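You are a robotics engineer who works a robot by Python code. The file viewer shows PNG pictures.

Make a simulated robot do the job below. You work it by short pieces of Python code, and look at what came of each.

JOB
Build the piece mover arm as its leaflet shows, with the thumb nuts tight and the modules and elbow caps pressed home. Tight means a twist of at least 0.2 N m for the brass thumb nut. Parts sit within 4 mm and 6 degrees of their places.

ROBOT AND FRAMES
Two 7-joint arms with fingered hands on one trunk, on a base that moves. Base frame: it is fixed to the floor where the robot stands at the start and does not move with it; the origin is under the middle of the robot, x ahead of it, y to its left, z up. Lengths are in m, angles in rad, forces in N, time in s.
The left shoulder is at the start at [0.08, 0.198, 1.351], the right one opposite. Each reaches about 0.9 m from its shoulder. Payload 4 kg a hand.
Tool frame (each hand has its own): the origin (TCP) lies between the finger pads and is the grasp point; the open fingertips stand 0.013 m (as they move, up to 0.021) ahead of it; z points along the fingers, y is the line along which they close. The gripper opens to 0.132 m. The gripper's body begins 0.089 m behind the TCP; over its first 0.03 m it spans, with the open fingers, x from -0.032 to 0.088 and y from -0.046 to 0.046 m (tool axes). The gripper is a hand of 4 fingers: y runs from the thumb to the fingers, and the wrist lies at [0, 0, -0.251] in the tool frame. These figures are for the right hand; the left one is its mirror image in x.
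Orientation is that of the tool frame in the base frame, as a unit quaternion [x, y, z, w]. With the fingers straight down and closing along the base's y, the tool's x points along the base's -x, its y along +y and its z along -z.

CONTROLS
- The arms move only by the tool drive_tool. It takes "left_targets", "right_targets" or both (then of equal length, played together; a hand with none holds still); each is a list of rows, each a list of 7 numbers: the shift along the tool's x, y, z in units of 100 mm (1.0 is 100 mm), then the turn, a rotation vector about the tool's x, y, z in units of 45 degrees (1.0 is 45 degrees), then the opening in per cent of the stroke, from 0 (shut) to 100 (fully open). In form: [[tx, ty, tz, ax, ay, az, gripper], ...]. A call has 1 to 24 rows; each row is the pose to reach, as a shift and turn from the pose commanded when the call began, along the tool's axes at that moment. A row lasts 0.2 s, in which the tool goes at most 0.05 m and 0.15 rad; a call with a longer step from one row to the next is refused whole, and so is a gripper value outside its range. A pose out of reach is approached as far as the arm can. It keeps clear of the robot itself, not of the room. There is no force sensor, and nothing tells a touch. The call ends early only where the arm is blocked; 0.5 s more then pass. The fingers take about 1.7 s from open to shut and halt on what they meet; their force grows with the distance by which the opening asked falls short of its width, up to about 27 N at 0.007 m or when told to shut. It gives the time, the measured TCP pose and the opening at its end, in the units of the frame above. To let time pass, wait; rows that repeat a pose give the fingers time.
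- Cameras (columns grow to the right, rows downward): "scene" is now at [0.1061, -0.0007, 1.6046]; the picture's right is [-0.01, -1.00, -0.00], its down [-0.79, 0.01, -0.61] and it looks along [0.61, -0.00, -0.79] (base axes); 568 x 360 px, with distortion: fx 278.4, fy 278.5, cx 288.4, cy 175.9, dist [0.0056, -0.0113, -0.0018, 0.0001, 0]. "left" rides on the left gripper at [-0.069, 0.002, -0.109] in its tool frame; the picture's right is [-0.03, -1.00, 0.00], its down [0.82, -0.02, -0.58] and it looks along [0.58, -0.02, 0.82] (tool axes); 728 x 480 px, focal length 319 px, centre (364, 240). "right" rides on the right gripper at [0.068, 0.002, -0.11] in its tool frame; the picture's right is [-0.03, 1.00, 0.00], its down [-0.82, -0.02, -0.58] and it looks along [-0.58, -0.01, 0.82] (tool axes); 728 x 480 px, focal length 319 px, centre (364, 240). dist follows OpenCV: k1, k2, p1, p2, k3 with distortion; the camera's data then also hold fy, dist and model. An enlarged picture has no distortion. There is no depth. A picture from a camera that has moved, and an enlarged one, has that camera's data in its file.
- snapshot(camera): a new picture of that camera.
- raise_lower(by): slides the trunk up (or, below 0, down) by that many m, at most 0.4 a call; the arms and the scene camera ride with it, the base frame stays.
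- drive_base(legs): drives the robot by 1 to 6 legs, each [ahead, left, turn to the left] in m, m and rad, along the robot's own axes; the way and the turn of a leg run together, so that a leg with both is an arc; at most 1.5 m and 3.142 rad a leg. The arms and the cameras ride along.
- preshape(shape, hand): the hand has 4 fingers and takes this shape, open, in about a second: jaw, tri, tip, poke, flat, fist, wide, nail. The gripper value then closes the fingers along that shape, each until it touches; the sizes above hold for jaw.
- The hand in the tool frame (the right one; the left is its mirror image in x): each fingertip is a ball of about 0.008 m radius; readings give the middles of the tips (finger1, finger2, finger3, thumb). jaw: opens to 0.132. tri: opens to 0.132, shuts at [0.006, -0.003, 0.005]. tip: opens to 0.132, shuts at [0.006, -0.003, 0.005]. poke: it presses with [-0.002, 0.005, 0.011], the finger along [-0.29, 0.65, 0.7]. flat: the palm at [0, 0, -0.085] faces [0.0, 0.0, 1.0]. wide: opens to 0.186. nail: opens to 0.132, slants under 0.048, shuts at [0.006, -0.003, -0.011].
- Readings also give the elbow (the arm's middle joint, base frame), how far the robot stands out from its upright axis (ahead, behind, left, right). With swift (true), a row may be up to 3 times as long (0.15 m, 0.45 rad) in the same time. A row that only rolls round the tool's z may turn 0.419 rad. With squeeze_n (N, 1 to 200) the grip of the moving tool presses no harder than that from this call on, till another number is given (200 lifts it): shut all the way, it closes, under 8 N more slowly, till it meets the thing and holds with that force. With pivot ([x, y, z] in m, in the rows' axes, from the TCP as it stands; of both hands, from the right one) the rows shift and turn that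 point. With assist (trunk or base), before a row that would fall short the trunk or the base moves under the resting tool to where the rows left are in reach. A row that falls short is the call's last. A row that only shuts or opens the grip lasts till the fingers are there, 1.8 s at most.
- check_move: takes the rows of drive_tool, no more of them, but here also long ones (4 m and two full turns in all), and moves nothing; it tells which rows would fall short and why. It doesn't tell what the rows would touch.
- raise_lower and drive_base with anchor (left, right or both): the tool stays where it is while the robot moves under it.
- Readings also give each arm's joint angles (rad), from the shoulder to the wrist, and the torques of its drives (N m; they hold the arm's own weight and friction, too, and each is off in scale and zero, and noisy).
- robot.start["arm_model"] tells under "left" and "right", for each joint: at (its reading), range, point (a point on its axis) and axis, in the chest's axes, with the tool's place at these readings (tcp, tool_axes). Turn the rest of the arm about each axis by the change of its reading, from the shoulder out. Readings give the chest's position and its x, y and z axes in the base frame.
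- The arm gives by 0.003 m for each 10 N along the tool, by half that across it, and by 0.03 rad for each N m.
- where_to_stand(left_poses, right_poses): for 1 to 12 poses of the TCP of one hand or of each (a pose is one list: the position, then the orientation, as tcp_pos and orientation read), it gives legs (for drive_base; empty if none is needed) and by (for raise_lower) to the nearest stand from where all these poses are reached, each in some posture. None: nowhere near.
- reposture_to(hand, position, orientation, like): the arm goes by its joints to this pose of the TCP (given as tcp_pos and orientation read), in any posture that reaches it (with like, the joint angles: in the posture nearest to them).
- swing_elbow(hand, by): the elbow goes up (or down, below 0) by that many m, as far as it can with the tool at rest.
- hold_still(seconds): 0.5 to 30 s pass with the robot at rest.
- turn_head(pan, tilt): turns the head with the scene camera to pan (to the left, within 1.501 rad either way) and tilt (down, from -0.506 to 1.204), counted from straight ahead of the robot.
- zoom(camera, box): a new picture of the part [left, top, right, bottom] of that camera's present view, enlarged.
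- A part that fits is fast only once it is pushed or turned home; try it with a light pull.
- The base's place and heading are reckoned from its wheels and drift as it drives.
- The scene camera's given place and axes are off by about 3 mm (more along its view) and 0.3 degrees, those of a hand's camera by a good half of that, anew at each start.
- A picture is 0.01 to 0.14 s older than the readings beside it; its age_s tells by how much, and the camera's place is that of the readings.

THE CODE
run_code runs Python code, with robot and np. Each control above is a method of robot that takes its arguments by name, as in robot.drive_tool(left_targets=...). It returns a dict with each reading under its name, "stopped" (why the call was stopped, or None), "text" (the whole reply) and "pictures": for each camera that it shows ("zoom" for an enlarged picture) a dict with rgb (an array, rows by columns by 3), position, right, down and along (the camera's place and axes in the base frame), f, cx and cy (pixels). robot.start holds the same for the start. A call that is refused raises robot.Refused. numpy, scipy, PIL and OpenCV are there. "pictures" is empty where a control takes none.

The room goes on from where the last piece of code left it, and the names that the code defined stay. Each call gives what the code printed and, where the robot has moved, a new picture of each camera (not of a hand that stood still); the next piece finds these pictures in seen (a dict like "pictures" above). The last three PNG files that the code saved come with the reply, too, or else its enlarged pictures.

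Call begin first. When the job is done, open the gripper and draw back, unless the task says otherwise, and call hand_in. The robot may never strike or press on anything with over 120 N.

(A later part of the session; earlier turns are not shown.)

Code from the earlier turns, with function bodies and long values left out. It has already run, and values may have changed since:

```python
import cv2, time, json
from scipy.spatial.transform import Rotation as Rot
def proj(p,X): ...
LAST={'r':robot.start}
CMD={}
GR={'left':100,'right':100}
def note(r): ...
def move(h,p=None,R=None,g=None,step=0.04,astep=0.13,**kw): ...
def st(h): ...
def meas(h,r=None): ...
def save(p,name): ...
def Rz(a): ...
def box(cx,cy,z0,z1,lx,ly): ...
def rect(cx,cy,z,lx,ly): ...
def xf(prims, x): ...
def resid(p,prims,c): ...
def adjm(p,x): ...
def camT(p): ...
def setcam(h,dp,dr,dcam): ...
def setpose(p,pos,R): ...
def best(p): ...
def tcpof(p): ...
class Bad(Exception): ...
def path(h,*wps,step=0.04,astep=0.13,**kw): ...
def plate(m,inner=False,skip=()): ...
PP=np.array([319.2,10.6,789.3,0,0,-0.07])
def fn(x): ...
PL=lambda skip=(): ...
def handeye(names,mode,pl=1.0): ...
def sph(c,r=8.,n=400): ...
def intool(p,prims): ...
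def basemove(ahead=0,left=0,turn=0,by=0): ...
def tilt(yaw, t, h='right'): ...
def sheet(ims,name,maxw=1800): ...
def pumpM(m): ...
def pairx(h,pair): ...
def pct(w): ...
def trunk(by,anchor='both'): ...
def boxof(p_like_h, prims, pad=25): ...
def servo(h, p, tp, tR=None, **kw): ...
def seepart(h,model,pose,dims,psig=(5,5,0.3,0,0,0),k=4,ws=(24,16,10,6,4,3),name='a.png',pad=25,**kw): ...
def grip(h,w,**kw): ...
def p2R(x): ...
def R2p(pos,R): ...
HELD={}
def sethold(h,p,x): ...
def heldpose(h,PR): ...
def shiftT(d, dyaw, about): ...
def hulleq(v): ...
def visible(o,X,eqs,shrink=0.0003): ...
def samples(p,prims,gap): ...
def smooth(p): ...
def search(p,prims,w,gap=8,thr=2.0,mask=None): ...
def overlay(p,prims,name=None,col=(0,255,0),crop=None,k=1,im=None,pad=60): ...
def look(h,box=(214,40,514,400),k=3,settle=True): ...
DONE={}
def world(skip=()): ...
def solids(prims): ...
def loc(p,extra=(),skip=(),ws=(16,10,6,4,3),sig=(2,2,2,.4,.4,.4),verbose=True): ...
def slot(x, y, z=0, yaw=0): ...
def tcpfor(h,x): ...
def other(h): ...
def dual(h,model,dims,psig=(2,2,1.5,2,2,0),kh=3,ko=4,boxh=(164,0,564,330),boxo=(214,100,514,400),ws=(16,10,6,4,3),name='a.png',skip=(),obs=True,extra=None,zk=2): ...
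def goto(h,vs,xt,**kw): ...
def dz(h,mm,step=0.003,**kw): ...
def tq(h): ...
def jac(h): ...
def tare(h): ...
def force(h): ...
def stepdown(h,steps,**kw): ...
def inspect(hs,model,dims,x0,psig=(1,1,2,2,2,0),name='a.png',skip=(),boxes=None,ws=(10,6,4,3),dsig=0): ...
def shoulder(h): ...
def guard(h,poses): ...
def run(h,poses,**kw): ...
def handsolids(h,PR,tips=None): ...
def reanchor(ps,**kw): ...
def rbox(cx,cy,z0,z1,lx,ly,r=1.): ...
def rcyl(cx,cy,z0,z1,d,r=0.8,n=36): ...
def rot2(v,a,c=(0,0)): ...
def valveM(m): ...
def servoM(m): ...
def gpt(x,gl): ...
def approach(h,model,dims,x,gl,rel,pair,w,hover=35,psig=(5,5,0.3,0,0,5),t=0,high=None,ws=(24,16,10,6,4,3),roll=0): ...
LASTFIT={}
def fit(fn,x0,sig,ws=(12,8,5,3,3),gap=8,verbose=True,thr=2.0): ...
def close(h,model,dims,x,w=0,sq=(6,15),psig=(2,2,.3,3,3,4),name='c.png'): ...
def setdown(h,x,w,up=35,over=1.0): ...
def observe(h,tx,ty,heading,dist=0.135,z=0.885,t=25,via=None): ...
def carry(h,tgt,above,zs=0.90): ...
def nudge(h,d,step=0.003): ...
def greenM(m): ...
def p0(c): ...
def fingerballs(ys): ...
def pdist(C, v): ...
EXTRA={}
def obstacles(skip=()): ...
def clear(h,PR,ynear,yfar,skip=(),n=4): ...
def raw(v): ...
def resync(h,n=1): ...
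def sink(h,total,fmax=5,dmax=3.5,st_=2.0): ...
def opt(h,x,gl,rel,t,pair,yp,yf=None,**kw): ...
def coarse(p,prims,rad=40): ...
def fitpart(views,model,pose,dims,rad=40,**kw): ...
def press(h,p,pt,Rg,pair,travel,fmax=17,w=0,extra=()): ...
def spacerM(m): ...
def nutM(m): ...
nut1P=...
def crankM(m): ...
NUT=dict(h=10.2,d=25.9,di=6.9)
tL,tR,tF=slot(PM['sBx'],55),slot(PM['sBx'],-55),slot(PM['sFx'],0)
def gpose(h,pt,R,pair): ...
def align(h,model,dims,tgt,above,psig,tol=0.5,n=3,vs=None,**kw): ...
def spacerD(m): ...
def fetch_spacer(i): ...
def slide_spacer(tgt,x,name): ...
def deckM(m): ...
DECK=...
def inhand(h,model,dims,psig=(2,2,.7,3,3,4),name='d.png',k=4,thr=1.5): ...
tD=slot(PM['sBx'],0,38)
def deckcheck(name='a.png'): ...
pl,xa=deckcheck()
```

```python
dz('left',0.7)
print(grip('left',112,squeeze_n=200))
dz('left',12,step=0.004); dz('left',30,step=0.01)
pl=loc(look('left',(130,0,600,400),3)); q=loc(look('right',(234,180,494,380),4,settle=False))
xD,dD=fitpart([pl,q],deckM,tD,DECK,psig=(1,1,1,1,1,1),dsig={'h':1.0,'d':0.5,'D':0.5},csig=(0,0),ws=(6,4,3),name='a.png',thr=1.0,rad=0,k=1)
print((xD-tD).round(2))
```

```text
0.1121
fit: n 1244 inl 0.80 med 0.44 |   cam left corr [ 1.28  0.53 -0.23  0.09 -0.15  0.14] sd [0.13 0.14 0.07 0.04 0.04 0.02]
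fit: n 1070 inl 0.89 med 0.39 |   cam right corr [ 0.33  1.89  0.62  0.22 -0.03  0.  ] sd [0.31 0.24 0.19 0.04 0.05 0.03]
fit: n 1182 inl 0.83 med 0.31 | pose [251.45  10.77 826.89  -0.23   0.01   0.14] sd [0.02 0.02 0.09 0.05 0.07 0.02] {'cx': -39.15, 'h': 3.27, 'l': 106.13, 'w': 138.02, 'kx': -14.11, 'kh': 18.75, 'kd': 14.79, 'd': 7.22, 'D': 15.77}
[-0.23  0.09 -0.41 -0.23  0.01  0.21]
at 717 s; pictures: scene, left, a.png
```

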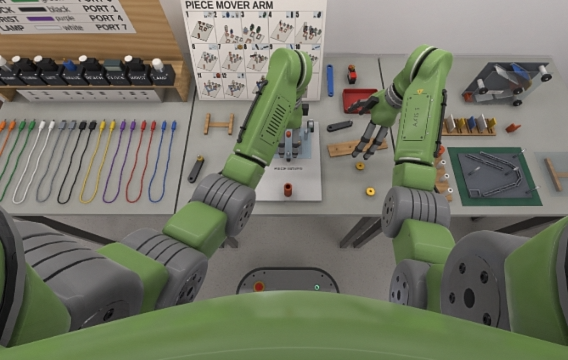

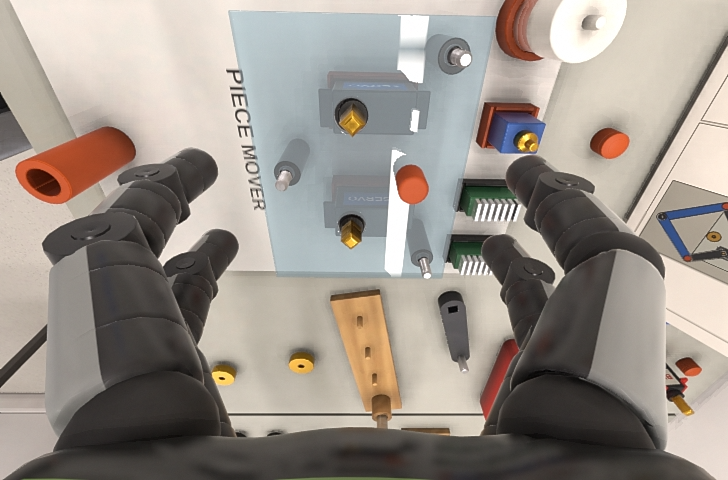

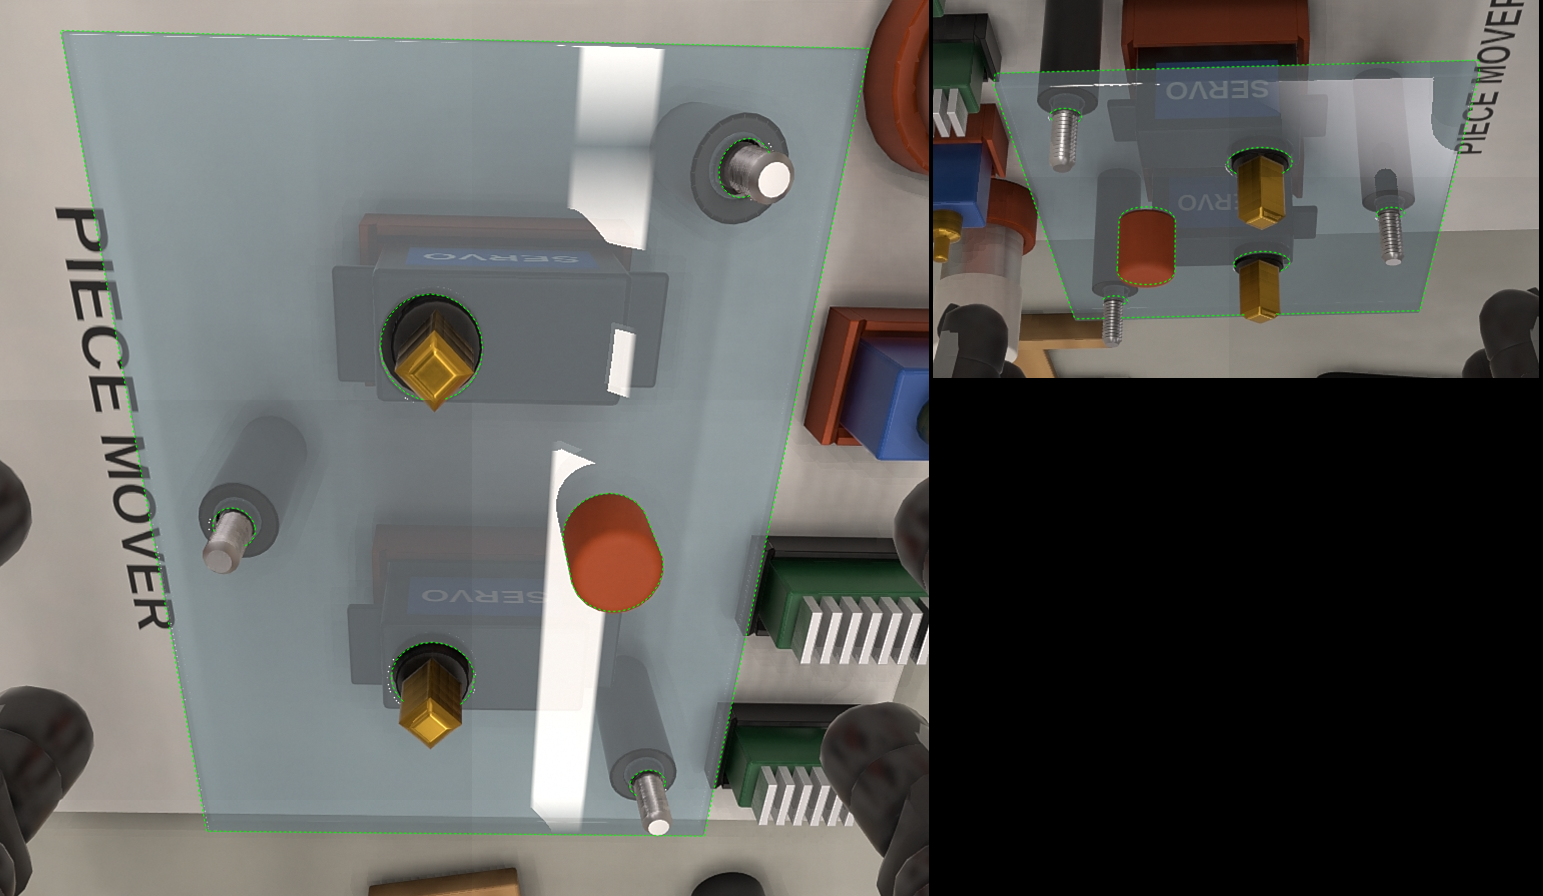

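```python
DECK['h']=3.0
xD[3:5]=0; xD[2]=827.2
def deckV(m):  # see-through plate: only its outline and the knob count for vision
    return [('loop',rect(m['cx'],0,m['h'],m['l'],m['w'])),('hull',rcyl(m['kx'],0,m['h']-0.5,m['kh'],m['kd'],1.0))]
DONE['deck']=(deckV,DECK,xD.copy()); EXTRA['deckplate']=(lambda m:[('hull',box(m['cx'],0,0,m['h'],m['l'],m['w']))],DECK,xD.copy())
observe('left',0.2516,-0.0443,-90,dist=0.21,z=0.91,t=20)
z=robot.zoom(camera='scene',box=[180,0,330,105])['pictures']['zoom']; save(z,'z.png'); print(z['rgb'].shape)
```

```text
(357, 568, 3)
at 719 s; pictures: scene, left, z.png
```

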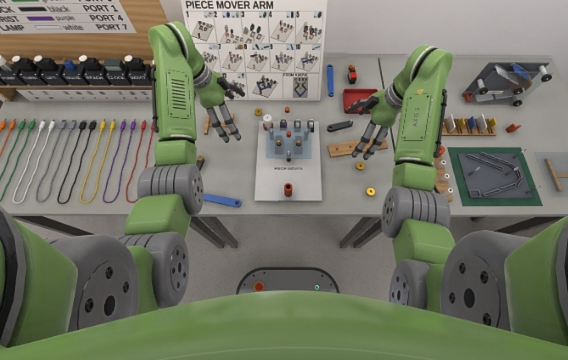

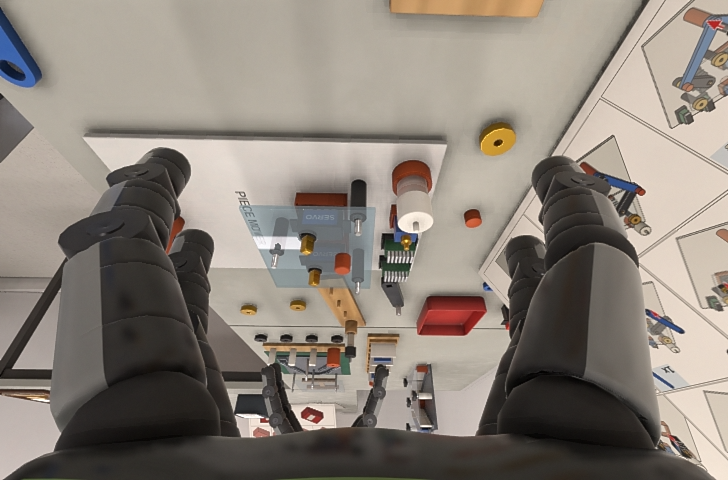

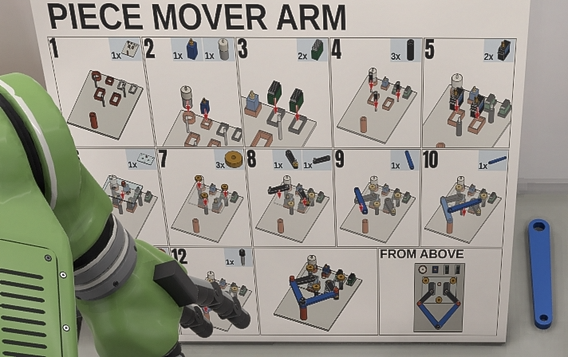

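```python
h='right'; print(nut1P)
n1=np.array(nut1P,float)
def approachN(h,x,heading,pair,w,zc=10.5,hover=35,high=None,model=nutM,dims=NUT,psig=(5,5,0.3,0,0,10),t=0):
    # round part: the hand's heading is given outright
    Rg=tilt(heading,t,h); G=lambda x: gpose(h,x[:3]/1000+[0,0,zc/1000],Rg,pair)
    P=G(x); zt=max(P[2]+hover/1000,high or 0); c=CMD[h][0]
    path(h,([c[0],c[1],max(c[2],zt)],None,pct(w)),([P[0],P[1],max(c[2],zt)],Rg,None),step=0.035)
    move(h,P+[0,0,hover/1000],step=0.015); note(robot.hold_still(seconds=0.8))
    p,x1=seepart(h,model,x,dims,psig=psig,name='a.png')
    if np.linalg.norm(x1[:2]-x[:2])>7 or LASTFIT['inl']<0.45: raise Bad('part not where expected')
    servo(h,p,G(x1)+[0,0,hover/1000*0.7],Rg,step=0.01); dz(h,-hover*0.7+3,step=0.008)
    p,x2=seepart(h,model,x1,dims,psig=psig,ws=(14,10,6,4,3),name='b.png')
    P=G(x2); print('rest',((P-tcpof(p)[0])*1000).round(2))
    if np.linalg.norm((P-tcpof(p)[0])[:2])>0.003: raise Bad('off')
    servo(h,p,P,Rg,step=0.004); return x2
n1=approachN(h,n1,90,'all',36,zc=11.5)
note(robot.hold_still(seconds=0.5)); tare(h); print(LAST['r']['right_fingertips'])
p,n1=seepart(h,nutM,n1,NUT,psig=(3,3,1,0,0,10),ws=(10,6,4,3),name='b.png'); print('tcp',tcpof(p)[0]*1000)
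```

```text
[ 154.7618 -212.6192  781.3462    0.        0.       17.1401]
coarse [-0.3 -1.   0. ] [0.85] fit: n 159 inl 0.86 med 0.43 | pose [ 154.52 -213.49  781.18    0.      0.     17.31] sd [0.04 0.11 0.23 0.   0.   0.98] 
coarse [ 0.7 -0.3  0. ] [0.82] fit: n 183 inl 0.73 med 0.57 | pose [ 155.15 -213.63  781.13    0.      0.     17.24] sd [0.03 0.11 0.21 0.   0.   0.84] 
rest [ 0.2   0.68 -2.97]
[[0.019, 0.0263, 0.0044], [-0.0178, 0.0255, 0.0061], [-0.018, -0.0261, 0.0048], [0.0193, -0.0265, 0.0057]]
coarse [0.1 0.1 0. ] [0.83] fit: n 184 inl 0.69 med 0.57 | pose [ 154.98 -212.47  779.21    0.      0.     17.45] sd [0.04 0.16 0.26 0.   0.   0.89] 
tcp [ 155.6126 -213.2305  797.4647]
at 729 s; pictures: scene, right, a.png, b.png
```

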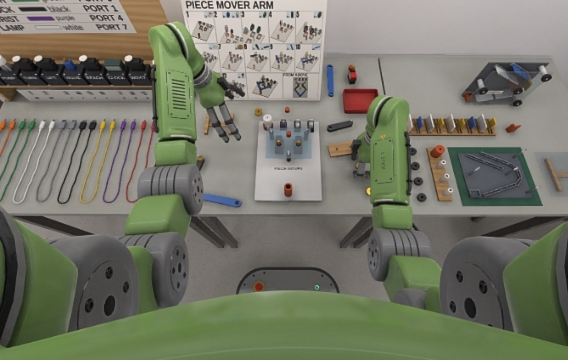

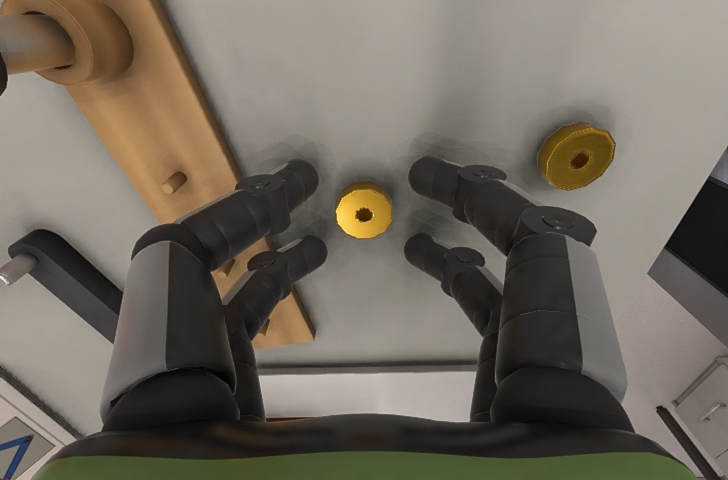

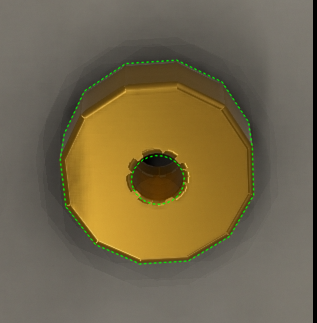

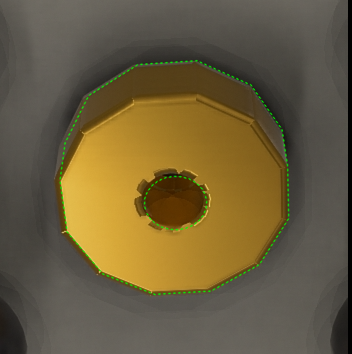

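```python
def avgF(h,n=3):
    T=[];Z=[]
    for i in range(n): note(robot.hold_still(seconds=0.5)); T.append(tq(h)); Z.append(meas(h)[0])
    return np.mean(T,0),np.mean(Z,0)
def wrench(h,T,T0):
    J=jac(h)[:3]; w=1/np.array([.35,.45,.4,.25,.1,.1,.05]); return np.linalg.lstsq(J.T*w[:,None],-(T-T0)*w,rcond=None)[0]
T0,Z0=avgF(h); print(Z0*1000)
for i in range(6):
    dz(h,-1.0); T,Z=avgF(h); F=wrench(h,T,T0); print('cmd %.1f meas %.1f'%(CMD[h][0][2]*1000,Z[2]*1000),F.round(1),np.array(LAST['r']['right_fingertips'])[:,2]*1000)
    if F[2]>2.5: break
```

```text
[ 156.0677 -213.5806  797.7333]
cmd 796.7 meas 798.1 [ 0.3 -0.1 -0.3] [4.4 6.1 4.8 5.7]
cmd 795.7 meas 796.0 [-0.1 -0.   0. ] [4.4 6.1 4.8 5.7]
cmd 794.7 meas 793.2 [-0.1  0.3  1.7] [5.6 6.1 5.1 5.7]
cmd 793.7 meas 793.0 [-0.3 -0.2  1.9] [4.5 6.1 5.3 5.7]
cmd 792.7 meas 793.0 [-0.4 -0.5  3.9] [4.5 6.1 5.3 5.7]
at 741 s; pictures: scene, right
```

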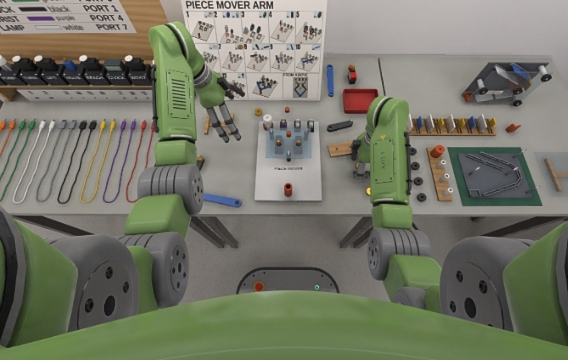

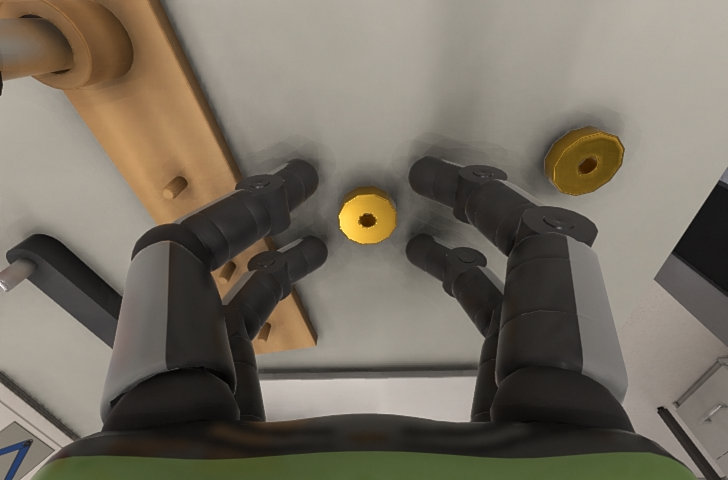

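```python
dz(h,2.0); note(robot.hold_still(seconds=0.5))
p,n1=seepart(h,nutM,n1,NUT,psig=(3,3,1,0,0,10),ws=(10,6,4,3),name='b.png'); print('tcp',tcpof(p)[0]*1000, CMD[h][0]*1000)
for w,s in ((14,5),(0,5),(0,15)):
    print(w,grip(h,w,squeeze_n=s),LAST['r']['right_fingertips'])
save(look(h,(284,130,444,280),5),'a.png')
dz(h,5,step=0.002); note(robot.hold_still(seconds=1)); print(LAST['r']['right_fingertips'])
save(look(h,(284,130,444,280),5),'c.png')
```

```text
coarse [-0.1  0.4  0. ] [0.85] fit: n 187 inl 0.70 med 0.72 | pose [ 154.87 -211.81  778.3     0.      0.     17.15] sd [0.04 0.17 0.25 0.   0.   0.87] 
tcp [ 156.5961 -213.3286  793.755 ] [ 156.652  -213.5405  794.6559]
14 0.0141 [[0.0185, 0.0153, 0.0048], [-0.0176, 0.0151, 0.0053], [-0.018, -0.0151, 0.0048], [0.0186, -0.015, 0.0051]]
0 0.0 [[0.0183, 0.0074, 0.0049], [-0.0187, 0.007, 0.0053], [-0.0171, -0.006, 0.0046], [0.0193, -0.0048, 0.005]]
0 0.0 [[0.0183, 0.0074, 0.0049], [-0.0178, 0.0053, 0.0034], [-0.0178, -0.0053, 0.0037], [0.0182, -0.0025, 0.0047]]
[[0.0183, 0.0074, 0.0049], [-0.0178, 0.0053, 0.0034], [-0.0178, -0.0053, 0.0037], [0.0182, -0.0025, 0.0047]]
at 752 s; pictures: scene, right, b.png, a.png, c.png
```

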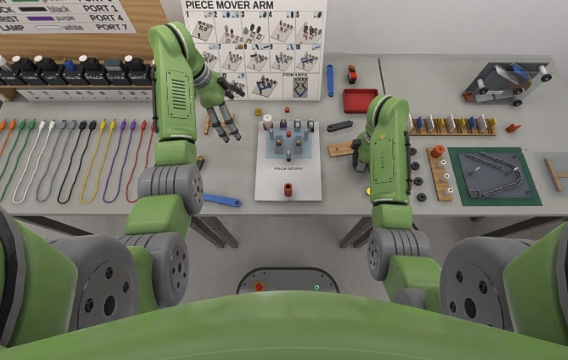

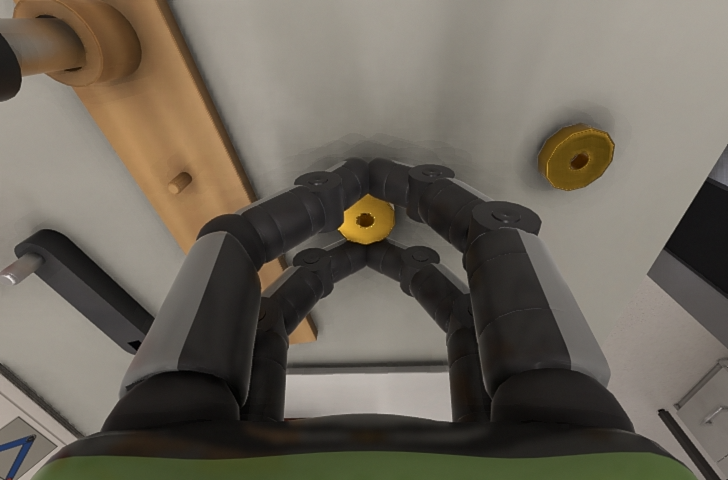

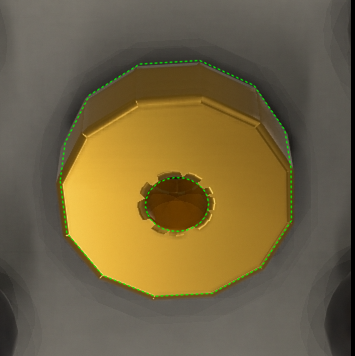

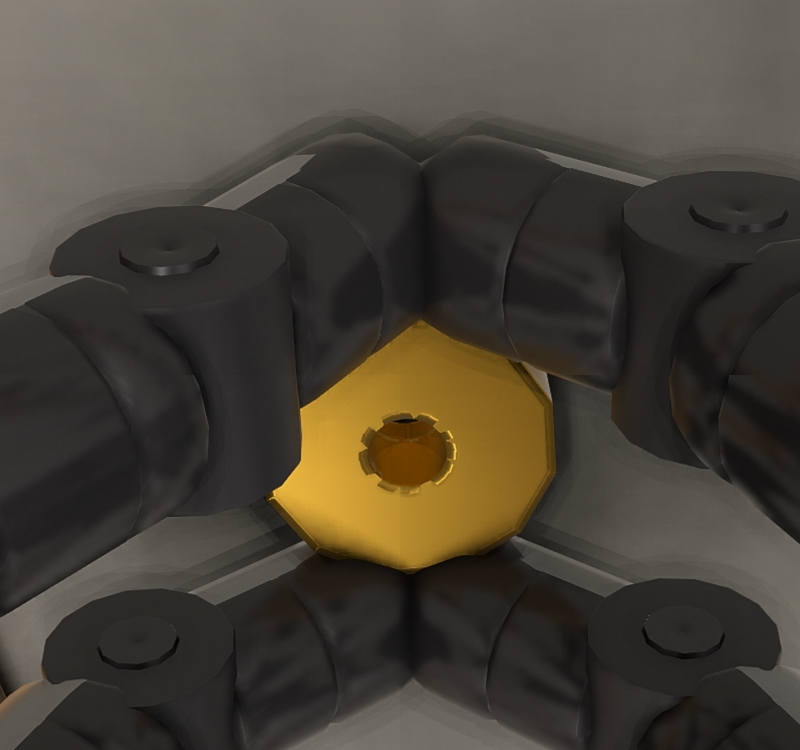

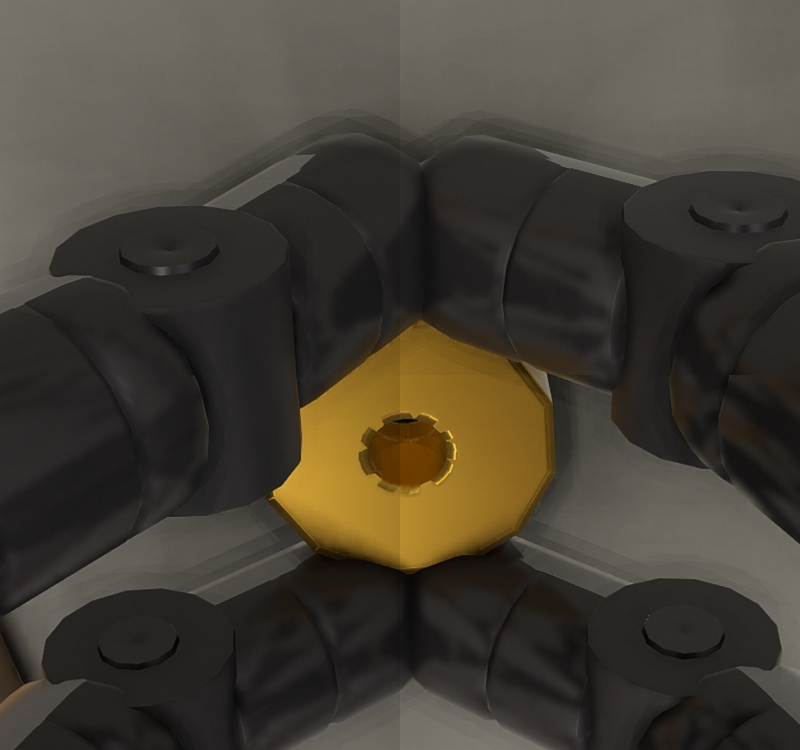

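```python
p=look(h,(284,130,444,280),5)
x0=R2p(CMD[h][0]+[0,0,-0.0128],Rot.from_euler('z',17,degrees=True))
x,_=fitpart([p],nutM,x0,NUT,psig=(2,2,.5,1,1,10),dsig=0,csig=(0,0),ws=(14,10,6,4,3),name='d.png',k=1); sethold(h,p,x)
def studpose(t,z): return np.r_[t[:2],PP[2]+z,0,0,0]
print(tR,tL,tF)
Rg=tilt(180,0,h); P=np.r_[tR[:2]/1000,0]-Rg.apply(HELD[h][0]); P[2]+=(PP[2]+54.2+8)/1000; print(P)
c=CMD[h][0]
path(h,([c[0],c[1],0.83],None,None),step=0.01)
path(h,([c[0],c[1],0.90],None,None),([0.22,-0.12,0.90],tilt(135,0,h),None),([P[0],P[1],0.90],Rg,None),step=0.03)
move(h,P,step=0.01)
observe('left',0.2516,-0.0443,-90,dist=0.175,z=0.90,t=25)
q=look('left',(284,220,444,380),5); save(q,'l.png'); st(h)
```

```text
coarse [-0.9 -1.   0. ] [0.69] fit: n 128 inl 0.67 med 0.60 | pose [ 155.77 -214.65  786.75   -0.7    -0.06   19.95] sd [0.1  0.28 0.36 0.66 0.65 1.15] 
in hand mm [ 0.8106  0.8458 12.1594] axis [-0.0069  0.0011 -1.    ]
[251.6129 -44.3175 789.3      0.       0.      -0.07  ] [251.7472  65.6825 789.3      0.       0.      -0.07  ] [173.6801  10.7778 789.3      0.       0.      -0.07  ]
[ 0.2508 -0.0435  0.8637]
right t 761.7 pos [ 0.2512 -0.0434  0.8624] err mm [ 0.4124  0.0451 -1.2594] rot err deg [-0.0313  0.3423 -0.0025] w 0.0 q [-0.283, 0.244, 0.771, 0.703, 2.407, 2.135, -2.018]
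at 762 s; pictures: scene, right, left, d.png, l.png
```

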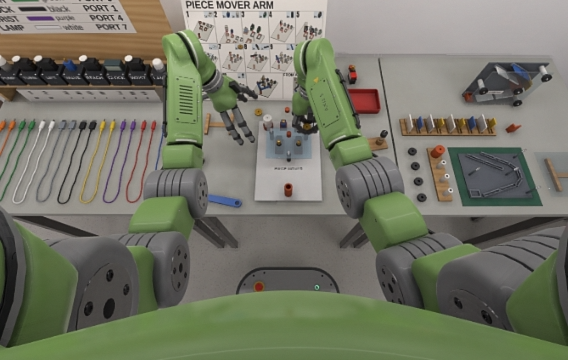

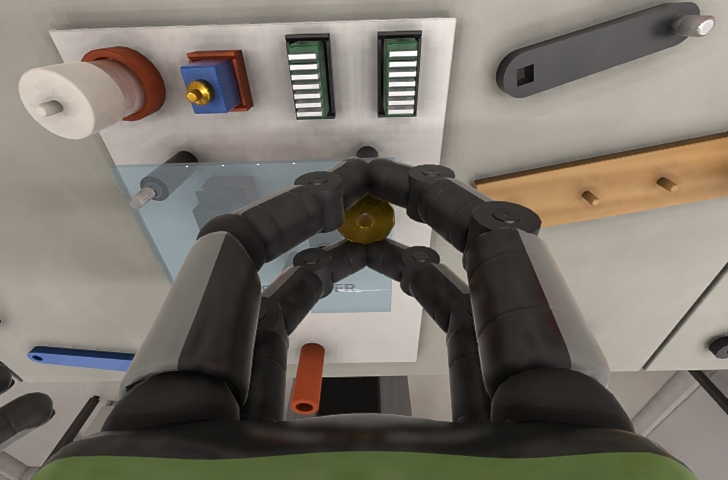

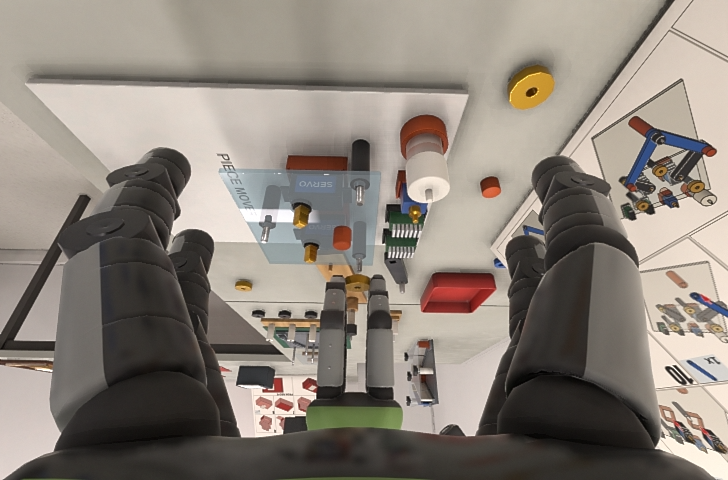

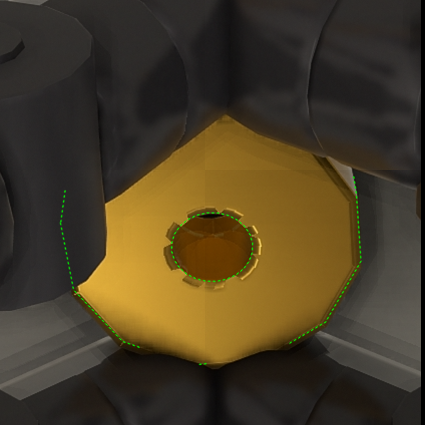

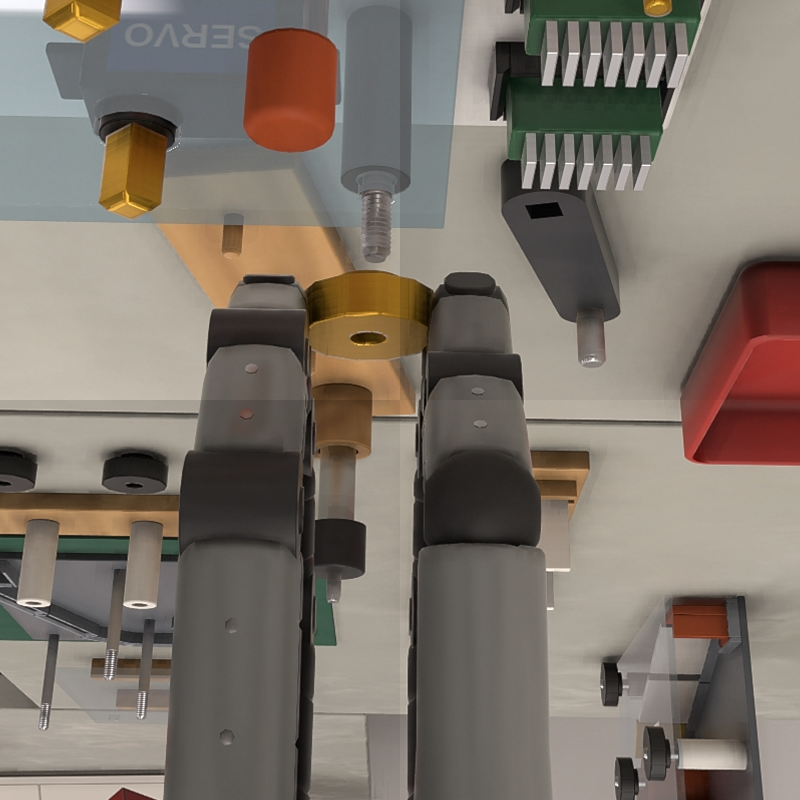

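```python
def nutfit(h,dsig=0,psig=(1.5,1.5,1.5,2,2,8),boxo=(264,170,464,370),name='a.png'):
    x0=heldpose(h,CMD[h]); pr=xf(nutM(NUT),x0)
    vs=[loc(look(h,(124,0,564,400),3),pr),loc(look(other(h),boxo,5,settle=False),pr)]
    x0=heldpose(h,tcpof(vs[0]))
    x,d=fitpart(vs,nutM,x0,NUT,psig=psig,dsig=dsig,csig=(0,0),ws=(10,6,4,3),name=name,rad=0,k=3); sethold(h,vs[0],x)
    return vs,x,d
vs,x,d=nutfit(h,dsig={'h':0.7,'d':0.5,'di':0.5}); print(x[:2]-tR[:2],x[2]-PP[2])
```

```text
fit: n 1475 inl 0.73 med 0.53 |   cam right corr [-0.    0.45  0.19  0.07 -0.12 -0.12] sd [0.15 0.13 0.07 0.04 0.04 0.03]
fit: n 1369 inl 0.80 med 0.55 |   cam left corr [ 0.89  0.61 -0.02  0.09 -0.26  0.03] sd [0.12 0.12 0.11 0.03 0.02 0.03]
fit: n 140 inl 0.71 med 0.37 | pose [250.1  -43.19 851.26   2.     0.03 109.65] sd [0.15 0.09 0.21 0.68 0.95 1.51] {'h': 9.3, 'd': 25.97, 'di': 7.17}
in hand mm [ 0.1591  0.5801 11.3359] axis [-0.0029  0.0324 -0.9995]
[-1.5161  1.1323] 61.95524751536334
at 762 s; pictures: scene, a.png
```

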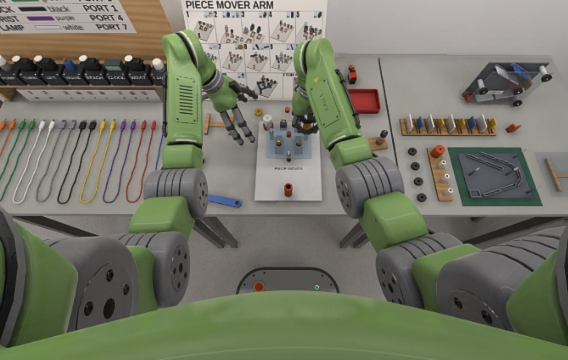

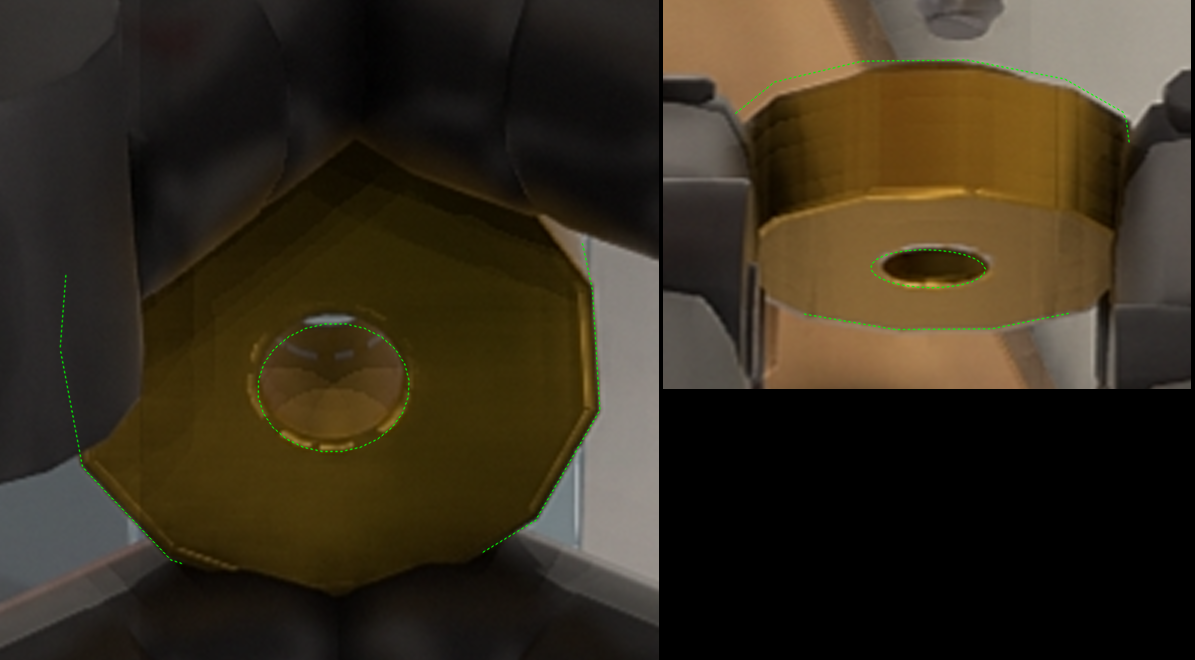

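```python
NUT.update(h=9.0,d=25.9,di=6.8)
def nutgo(h,vs,x,t,z):
    d=np.r_[t[:2]-x[:2],PP[2]+z-x[2]]; nudge(h,d)
nutgo(h,vs,x,tR,57)
vs,x,d=nutfit(h,psig=(1.5,1.5,1.5,1,1,8)); print(x[:2]-tR[:2],x[2]-PP[2])
if np.hypot(*(x[:2]-tR[:2]))>0.5:
    nutgo(h,vs,x,tR,56.5)
    vs,x,d=nutfit(h,psig=(1.5,1.5,1.5,1,1,8)); print(x[:2]-tR[:2],x[2]-PP[2])
```

```text
fit: n 1433 inl 0.77 med 0.53 |   cam right corr [-0.38  0.33  0.65  0.02 -0.02 -0.  ] sd [0.14 0.11 0.06 0.03 0.04 0.02]
fit: n 1363 inl 0.79 med 0.53 |   cam left corr [ 0.85  0.62 -0.03  0.09 -0.26  0.03] sd [0.12 0.12 0.11 0.03 0.02 0.03]
fit: n 136 inl 0.71 med 0.54 | pose [251.19 -44.26 847.23   1.88   0.14 109.66] sd [0.14 0.08 0.09 0.48 0.75 1.66] 
in hand mm [ 0.0055  0.6223 11.102 ] axis [-0.0023  0.0314 -0.9995]
[-0.4211  0.0548] 57.93498914173688
at 764 s; pictures: scene, right, a.png
```

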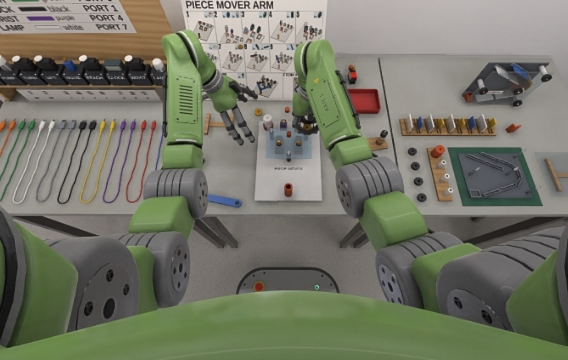

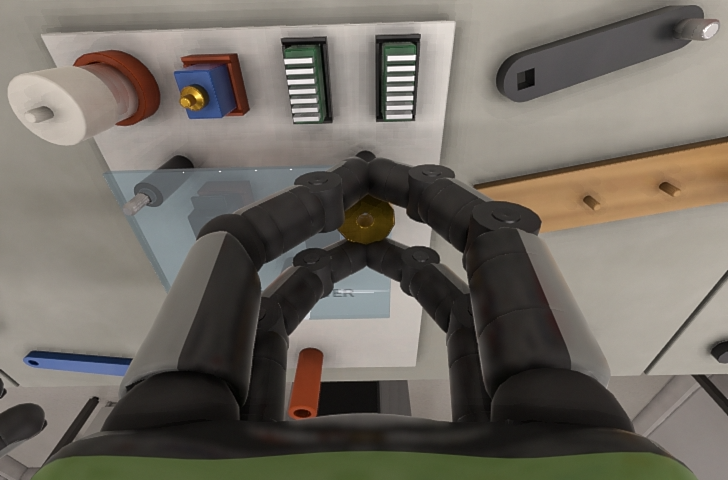

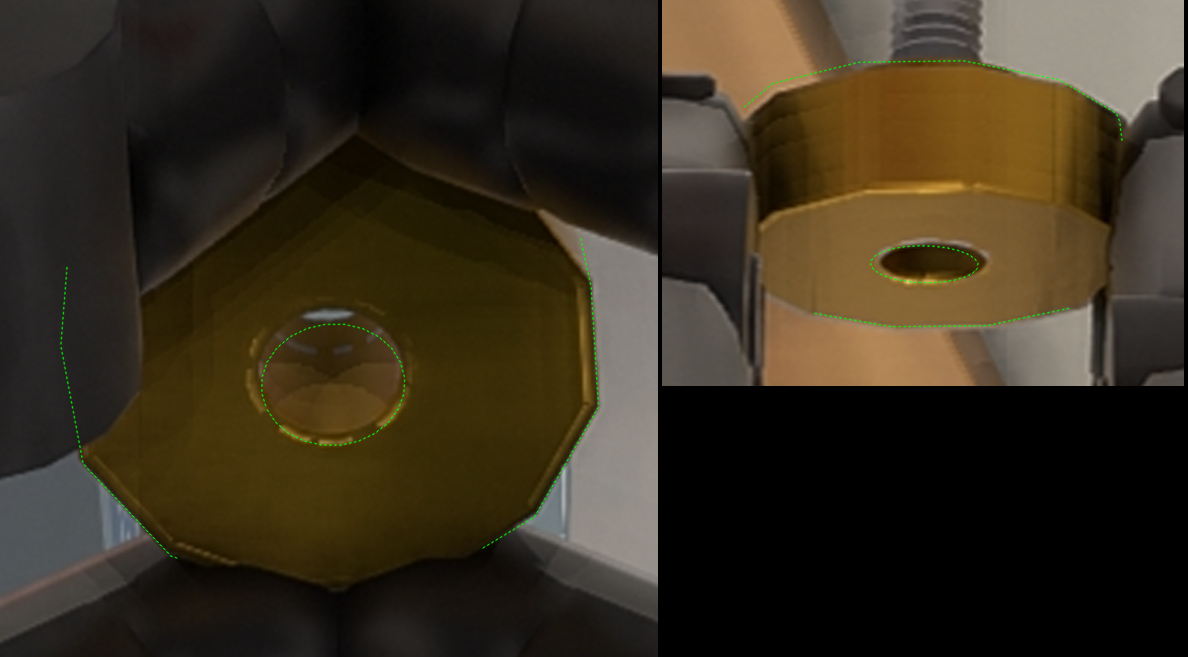

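```python
dz(h,-2.5); T0,Z0=avgF(h)
for i in range(16):
    dz(h,-1.0); T,Z=avgF(h,1); F=wrench(h,T,T0); print('cmd %.1f meas %.1f'%(CMD[h][0][2]*1000,Z[2]*1000),F.round(1))
    if F[2]>2.5: break
vs,x,d=nutfit(h,psig=(1.5,1.5,2.5,1,1,8)); print(x[:2]-tR[:2],x[2]-PP[2])
```

```text
cmd 855.2 meas 854.4 [ 0.2  0.1 -0. ]
cmd 854.2 meas 853.6 [-0.  -0.1  0.3]
cmd 853.2 meas 852.5 [0.1 0.1 0.4]
cmd 852.2 meas 850.7 [-0.2  0.  -0.2]
cmd 851.2 meas 850.0 [ 0.  0. -0.]
cmd 850.2 meas 850.6 [-0.  -0.1  0.1]
cmd 849.2 meas 849.1 [ 0.2 -0.1  0.3]
cmd 848.2 meas 848.1 [-0.4 -0.8  0.6]
cmd 847.2 meas 847.8 [-1.3 -0.6  2.9]
fit: n 1477 inl 0.78 med 0.54 |   cam right corr [-0.17  0.57  0.25  0.02  0.03  0.  ] sd [0.12 0.09 0.06 0.03 0.03 0.02]
fit: n 1322 inl 0.78 med 0.54 |   cam left corr [ 0.82  0.64  0.    0.09 -0.26  0.04] sd [0.13 0.12 0.11 0.03 0.02 0.03]
fit: n 135 inl 0.73 med 0.54 | pose [251.58 -44.1  836.77   1.82   0.19 109.23] sd [0.16 0.09 0.09 0.48 0.7  1.75] 
in hand mm [ 0.5175  0.6855 10.407 ] axis [-0.001   0.0304 -0.9995]
[-0.0325  0.2142] 47.471556839804634
at 775 s; pictures: scene, right, a.png
```

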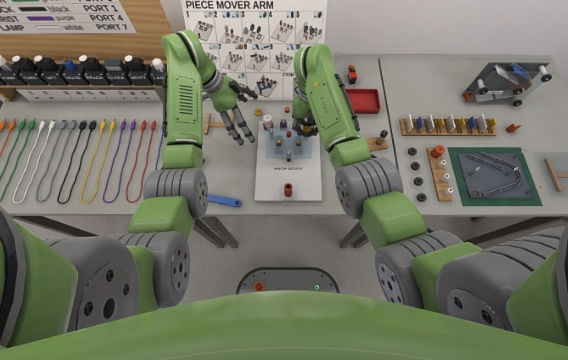

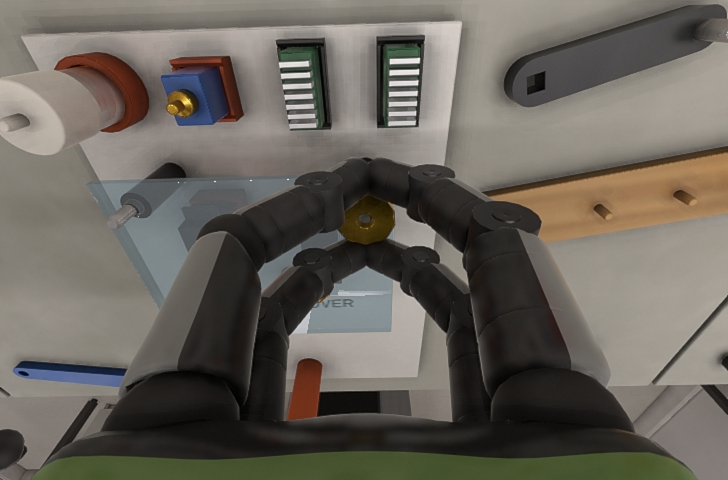

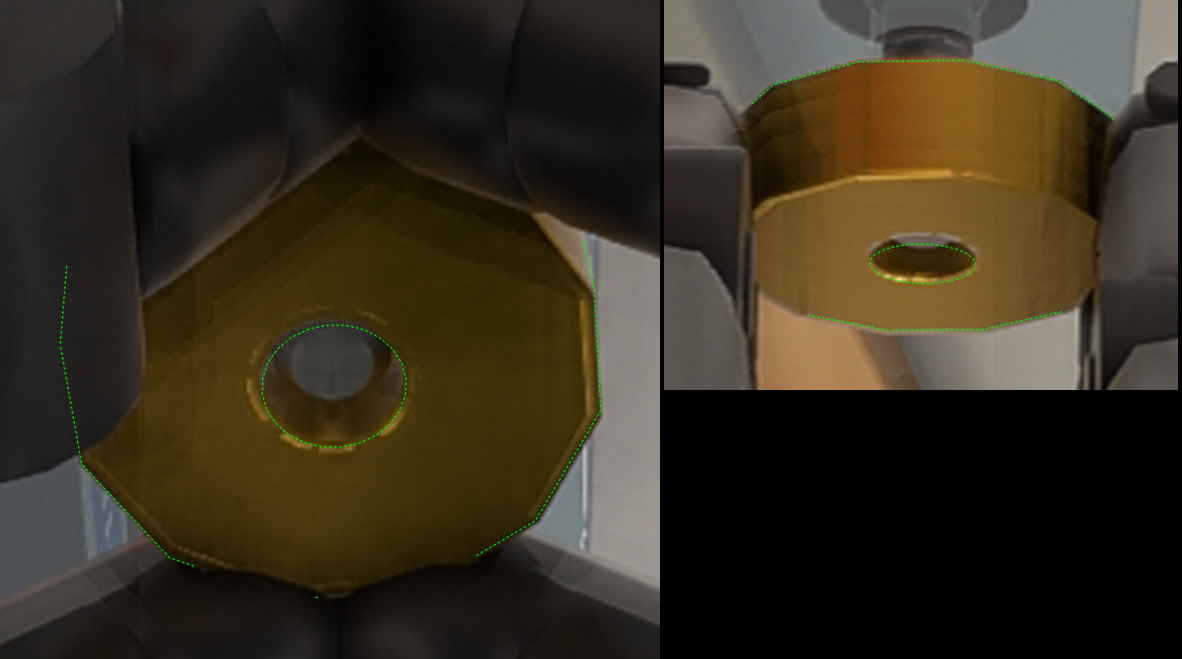

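```python
def heading(h):
    R=CMD[h][1]; v=R.apply([-1 if h=='right' else 1,0,0]); return np.degrees(np.arctan2(v[1],v[0]))
def turn(h,deg,dzz=0,about=None,astep=0.12,**kw):
    # turn about the vertical through 'about' (default: the TCP); positive = anticlockwise
    P,R=CMD[h]; a=P if about is None else np.r_[about[:2],P[2]]; n=max(1,int(np.ceil(abs(np.radians(deg))/astep))); poses=[]
    for i in range(1,n+1):
        Q=Rot.from_euler('z',deg*i/n,degrees=True); poses.append((a+Q.apply(P-a)+[0,0,dzz/1000*i/n],Q*R,GR[h]))
    return run(h,poses,**kw)
print(heading(h),T0.round(2))
for i in range(4):
    turn(h,-45); T,Z=avgF(h,1); F=wrench(h,T,T0); print('head %.0f meas %.1f'%(heading(h),Z[2]*1000),F.round(1),'t7 %.3f'%(T[6]-T0[6]))
vs,x,d=nutfit(h,psig=(1.5,1.5,2.5,1,1,8),dsig={'h':1}); print(x[:2]-tR[:2],x[2]-PP[2])
```

```text
180.0 [-0.54 15.36 13.29  6.43  0.06  0.    0.07]
head 135 meas 848.0 [-1.   1.2  1.2] t7 0.000
head 90 meas 848.1 [ 2.3  1.8 -0.8] t7 -0.010
head 45 meas 848.0 [ 2.1 -1.   0.4] t7 0.000
head -0 meas 847.9 [-1. -1.  1.] t7 0.000
fit: n 646 inl 0.68 med 0.34 |   cam right corr [-1.05  0.44  0.28  0.15  0.09  0.01] sd [0.12 0.2  0.08 0.08 0.04 0.04]
fit: n 1320 inl 0.80 med 0.54 |   cam left corr [ 1.62  0.24  0.11  0.06 -0.28  0.02] sd [0.12 0.12 0.11 0.03 0.02 0.03]
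fit: n 136 inl 0.82 med 0.44 | pose [251.68 -44.61 836.62  -1.54   0.04 -70.66] sd [0.14 0.1  0.15 0.64 0.71 1.77] {'h': 8.09, 'd': 25.9, 'di': 6.8}
in hand mm [ 0.3664  0.5504 10.1049] axis [ 0.0016  0.0264 -0.9996]
[ 0.0623 -0.2939] 47.32368342243058
at 785 s; pictures: scene, right, a.png
```

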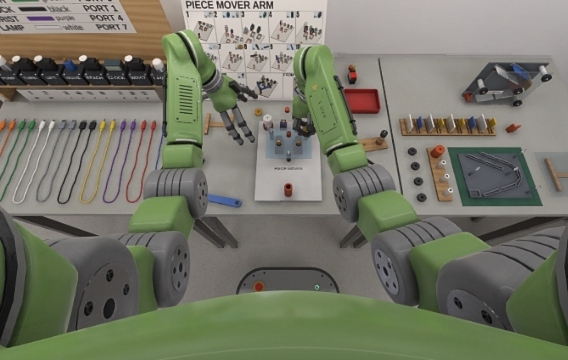

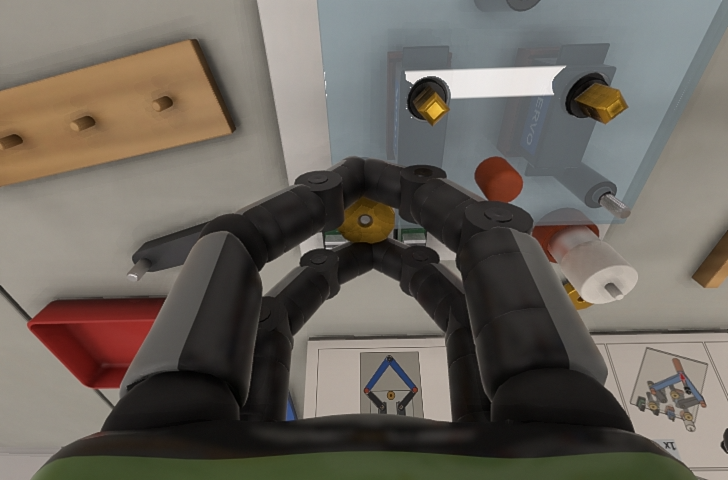

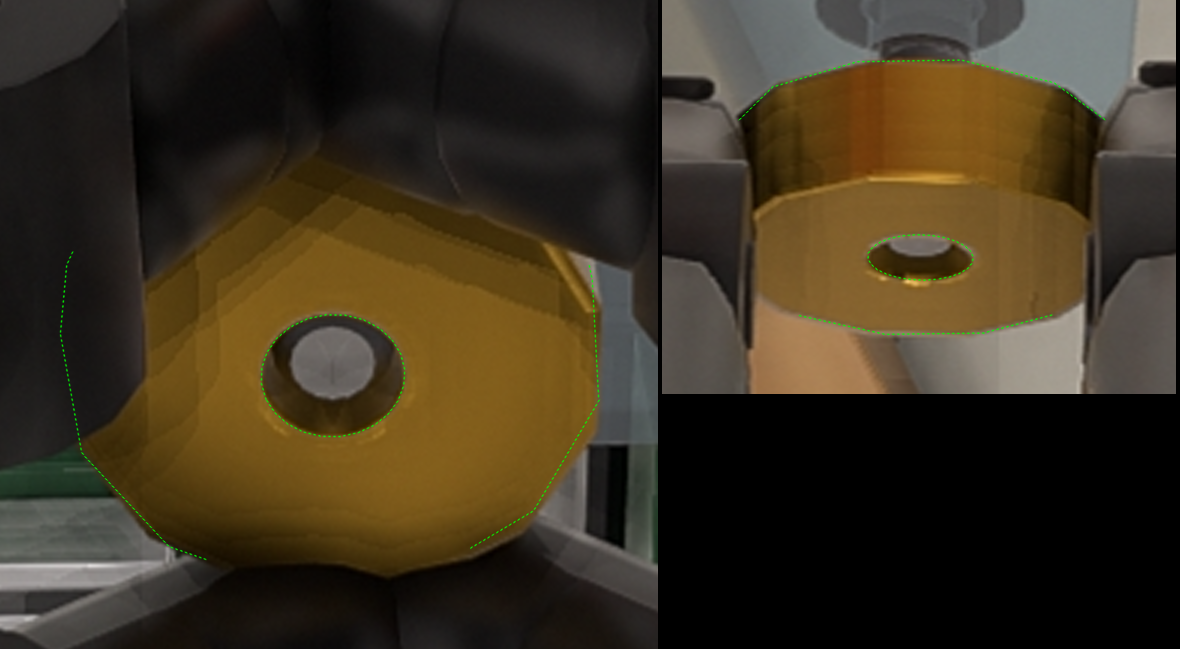

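```python
NUT.update(h=8.0)
def zz(cam,box): return robot.zoom(camera=cam,box=box)['pictures']['zoom']['rgb']
q=look('left',(264,170,464,370),3); uv=proj(q,np.array([[0.2516,-0.0443,0.840]]))[0]/3+[264,170]; print(uv)
bo=[int(uv[0]-30),int(uv[1]-20),int(uv[0]+30),int(uv[1]+20)]
ims=[];im2=[]
for i in range(4):
    ims.append(cv2.resize(zz('left',bo),None,fx=.6,fy=.6)); im2.append(cv2.resize(zz('right',[310,180,424,256]),None,fx=.6,fy=.6))
    print(heading(h),LAST['r']['right_fingertips'],tq(h))
    if i<3: turn(h,-10); note(robot.hold_still(seconds=0.5))
save(np.vstack([np.hstack(ims),np.hstack(im2)]),'a.png')
```

```text
[358.7048 268.1815]
-1.90833280887811e-14 [[0.0173, 0.0026, 0.0043], [-0.0178, 0.006, 0.0049], [-0.0185, -0.0007, 0.0026], [0.0203, -0.0044, 0.005]] [-0.92, 16.09, 12.57, 6.74, 0.25, -0.09, 0.06]
-10.00000000000002 [[0.0176, 0.003, 0.0042], [-0.0178, 0.006, 0.0049], [-0.0185, -0.0007, 0.0026], [0.0203, -0.0044, 0.005]] [-0.9, 15.68, 12.66, 6.35, 0.08, 0.01, 0.01]
-20.000000000000014 [[0.0176, 0.003, 0.0042], [-0.0178, 0.006, 0.0049], [-0.0185, -0.0007, 0.0026], [0.0192, -0.003, 0.0056]] [-1.08, 16.27, 12.87, 6.54, 0.33, 0.04, 0.09]
-30.000000000000018 [[0.0176, 0.003, 0.0042], [-0.0178, 0.006, 0.0049], [-0.0185, -0.0007, 0.0026], [0.0192, -0.003, 0.0056]] [-0.96, 16.18, 12.8, 6.69, 0.43, 0.1, 0.09]
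at 790 s; pictures: scene, right, a.png
```

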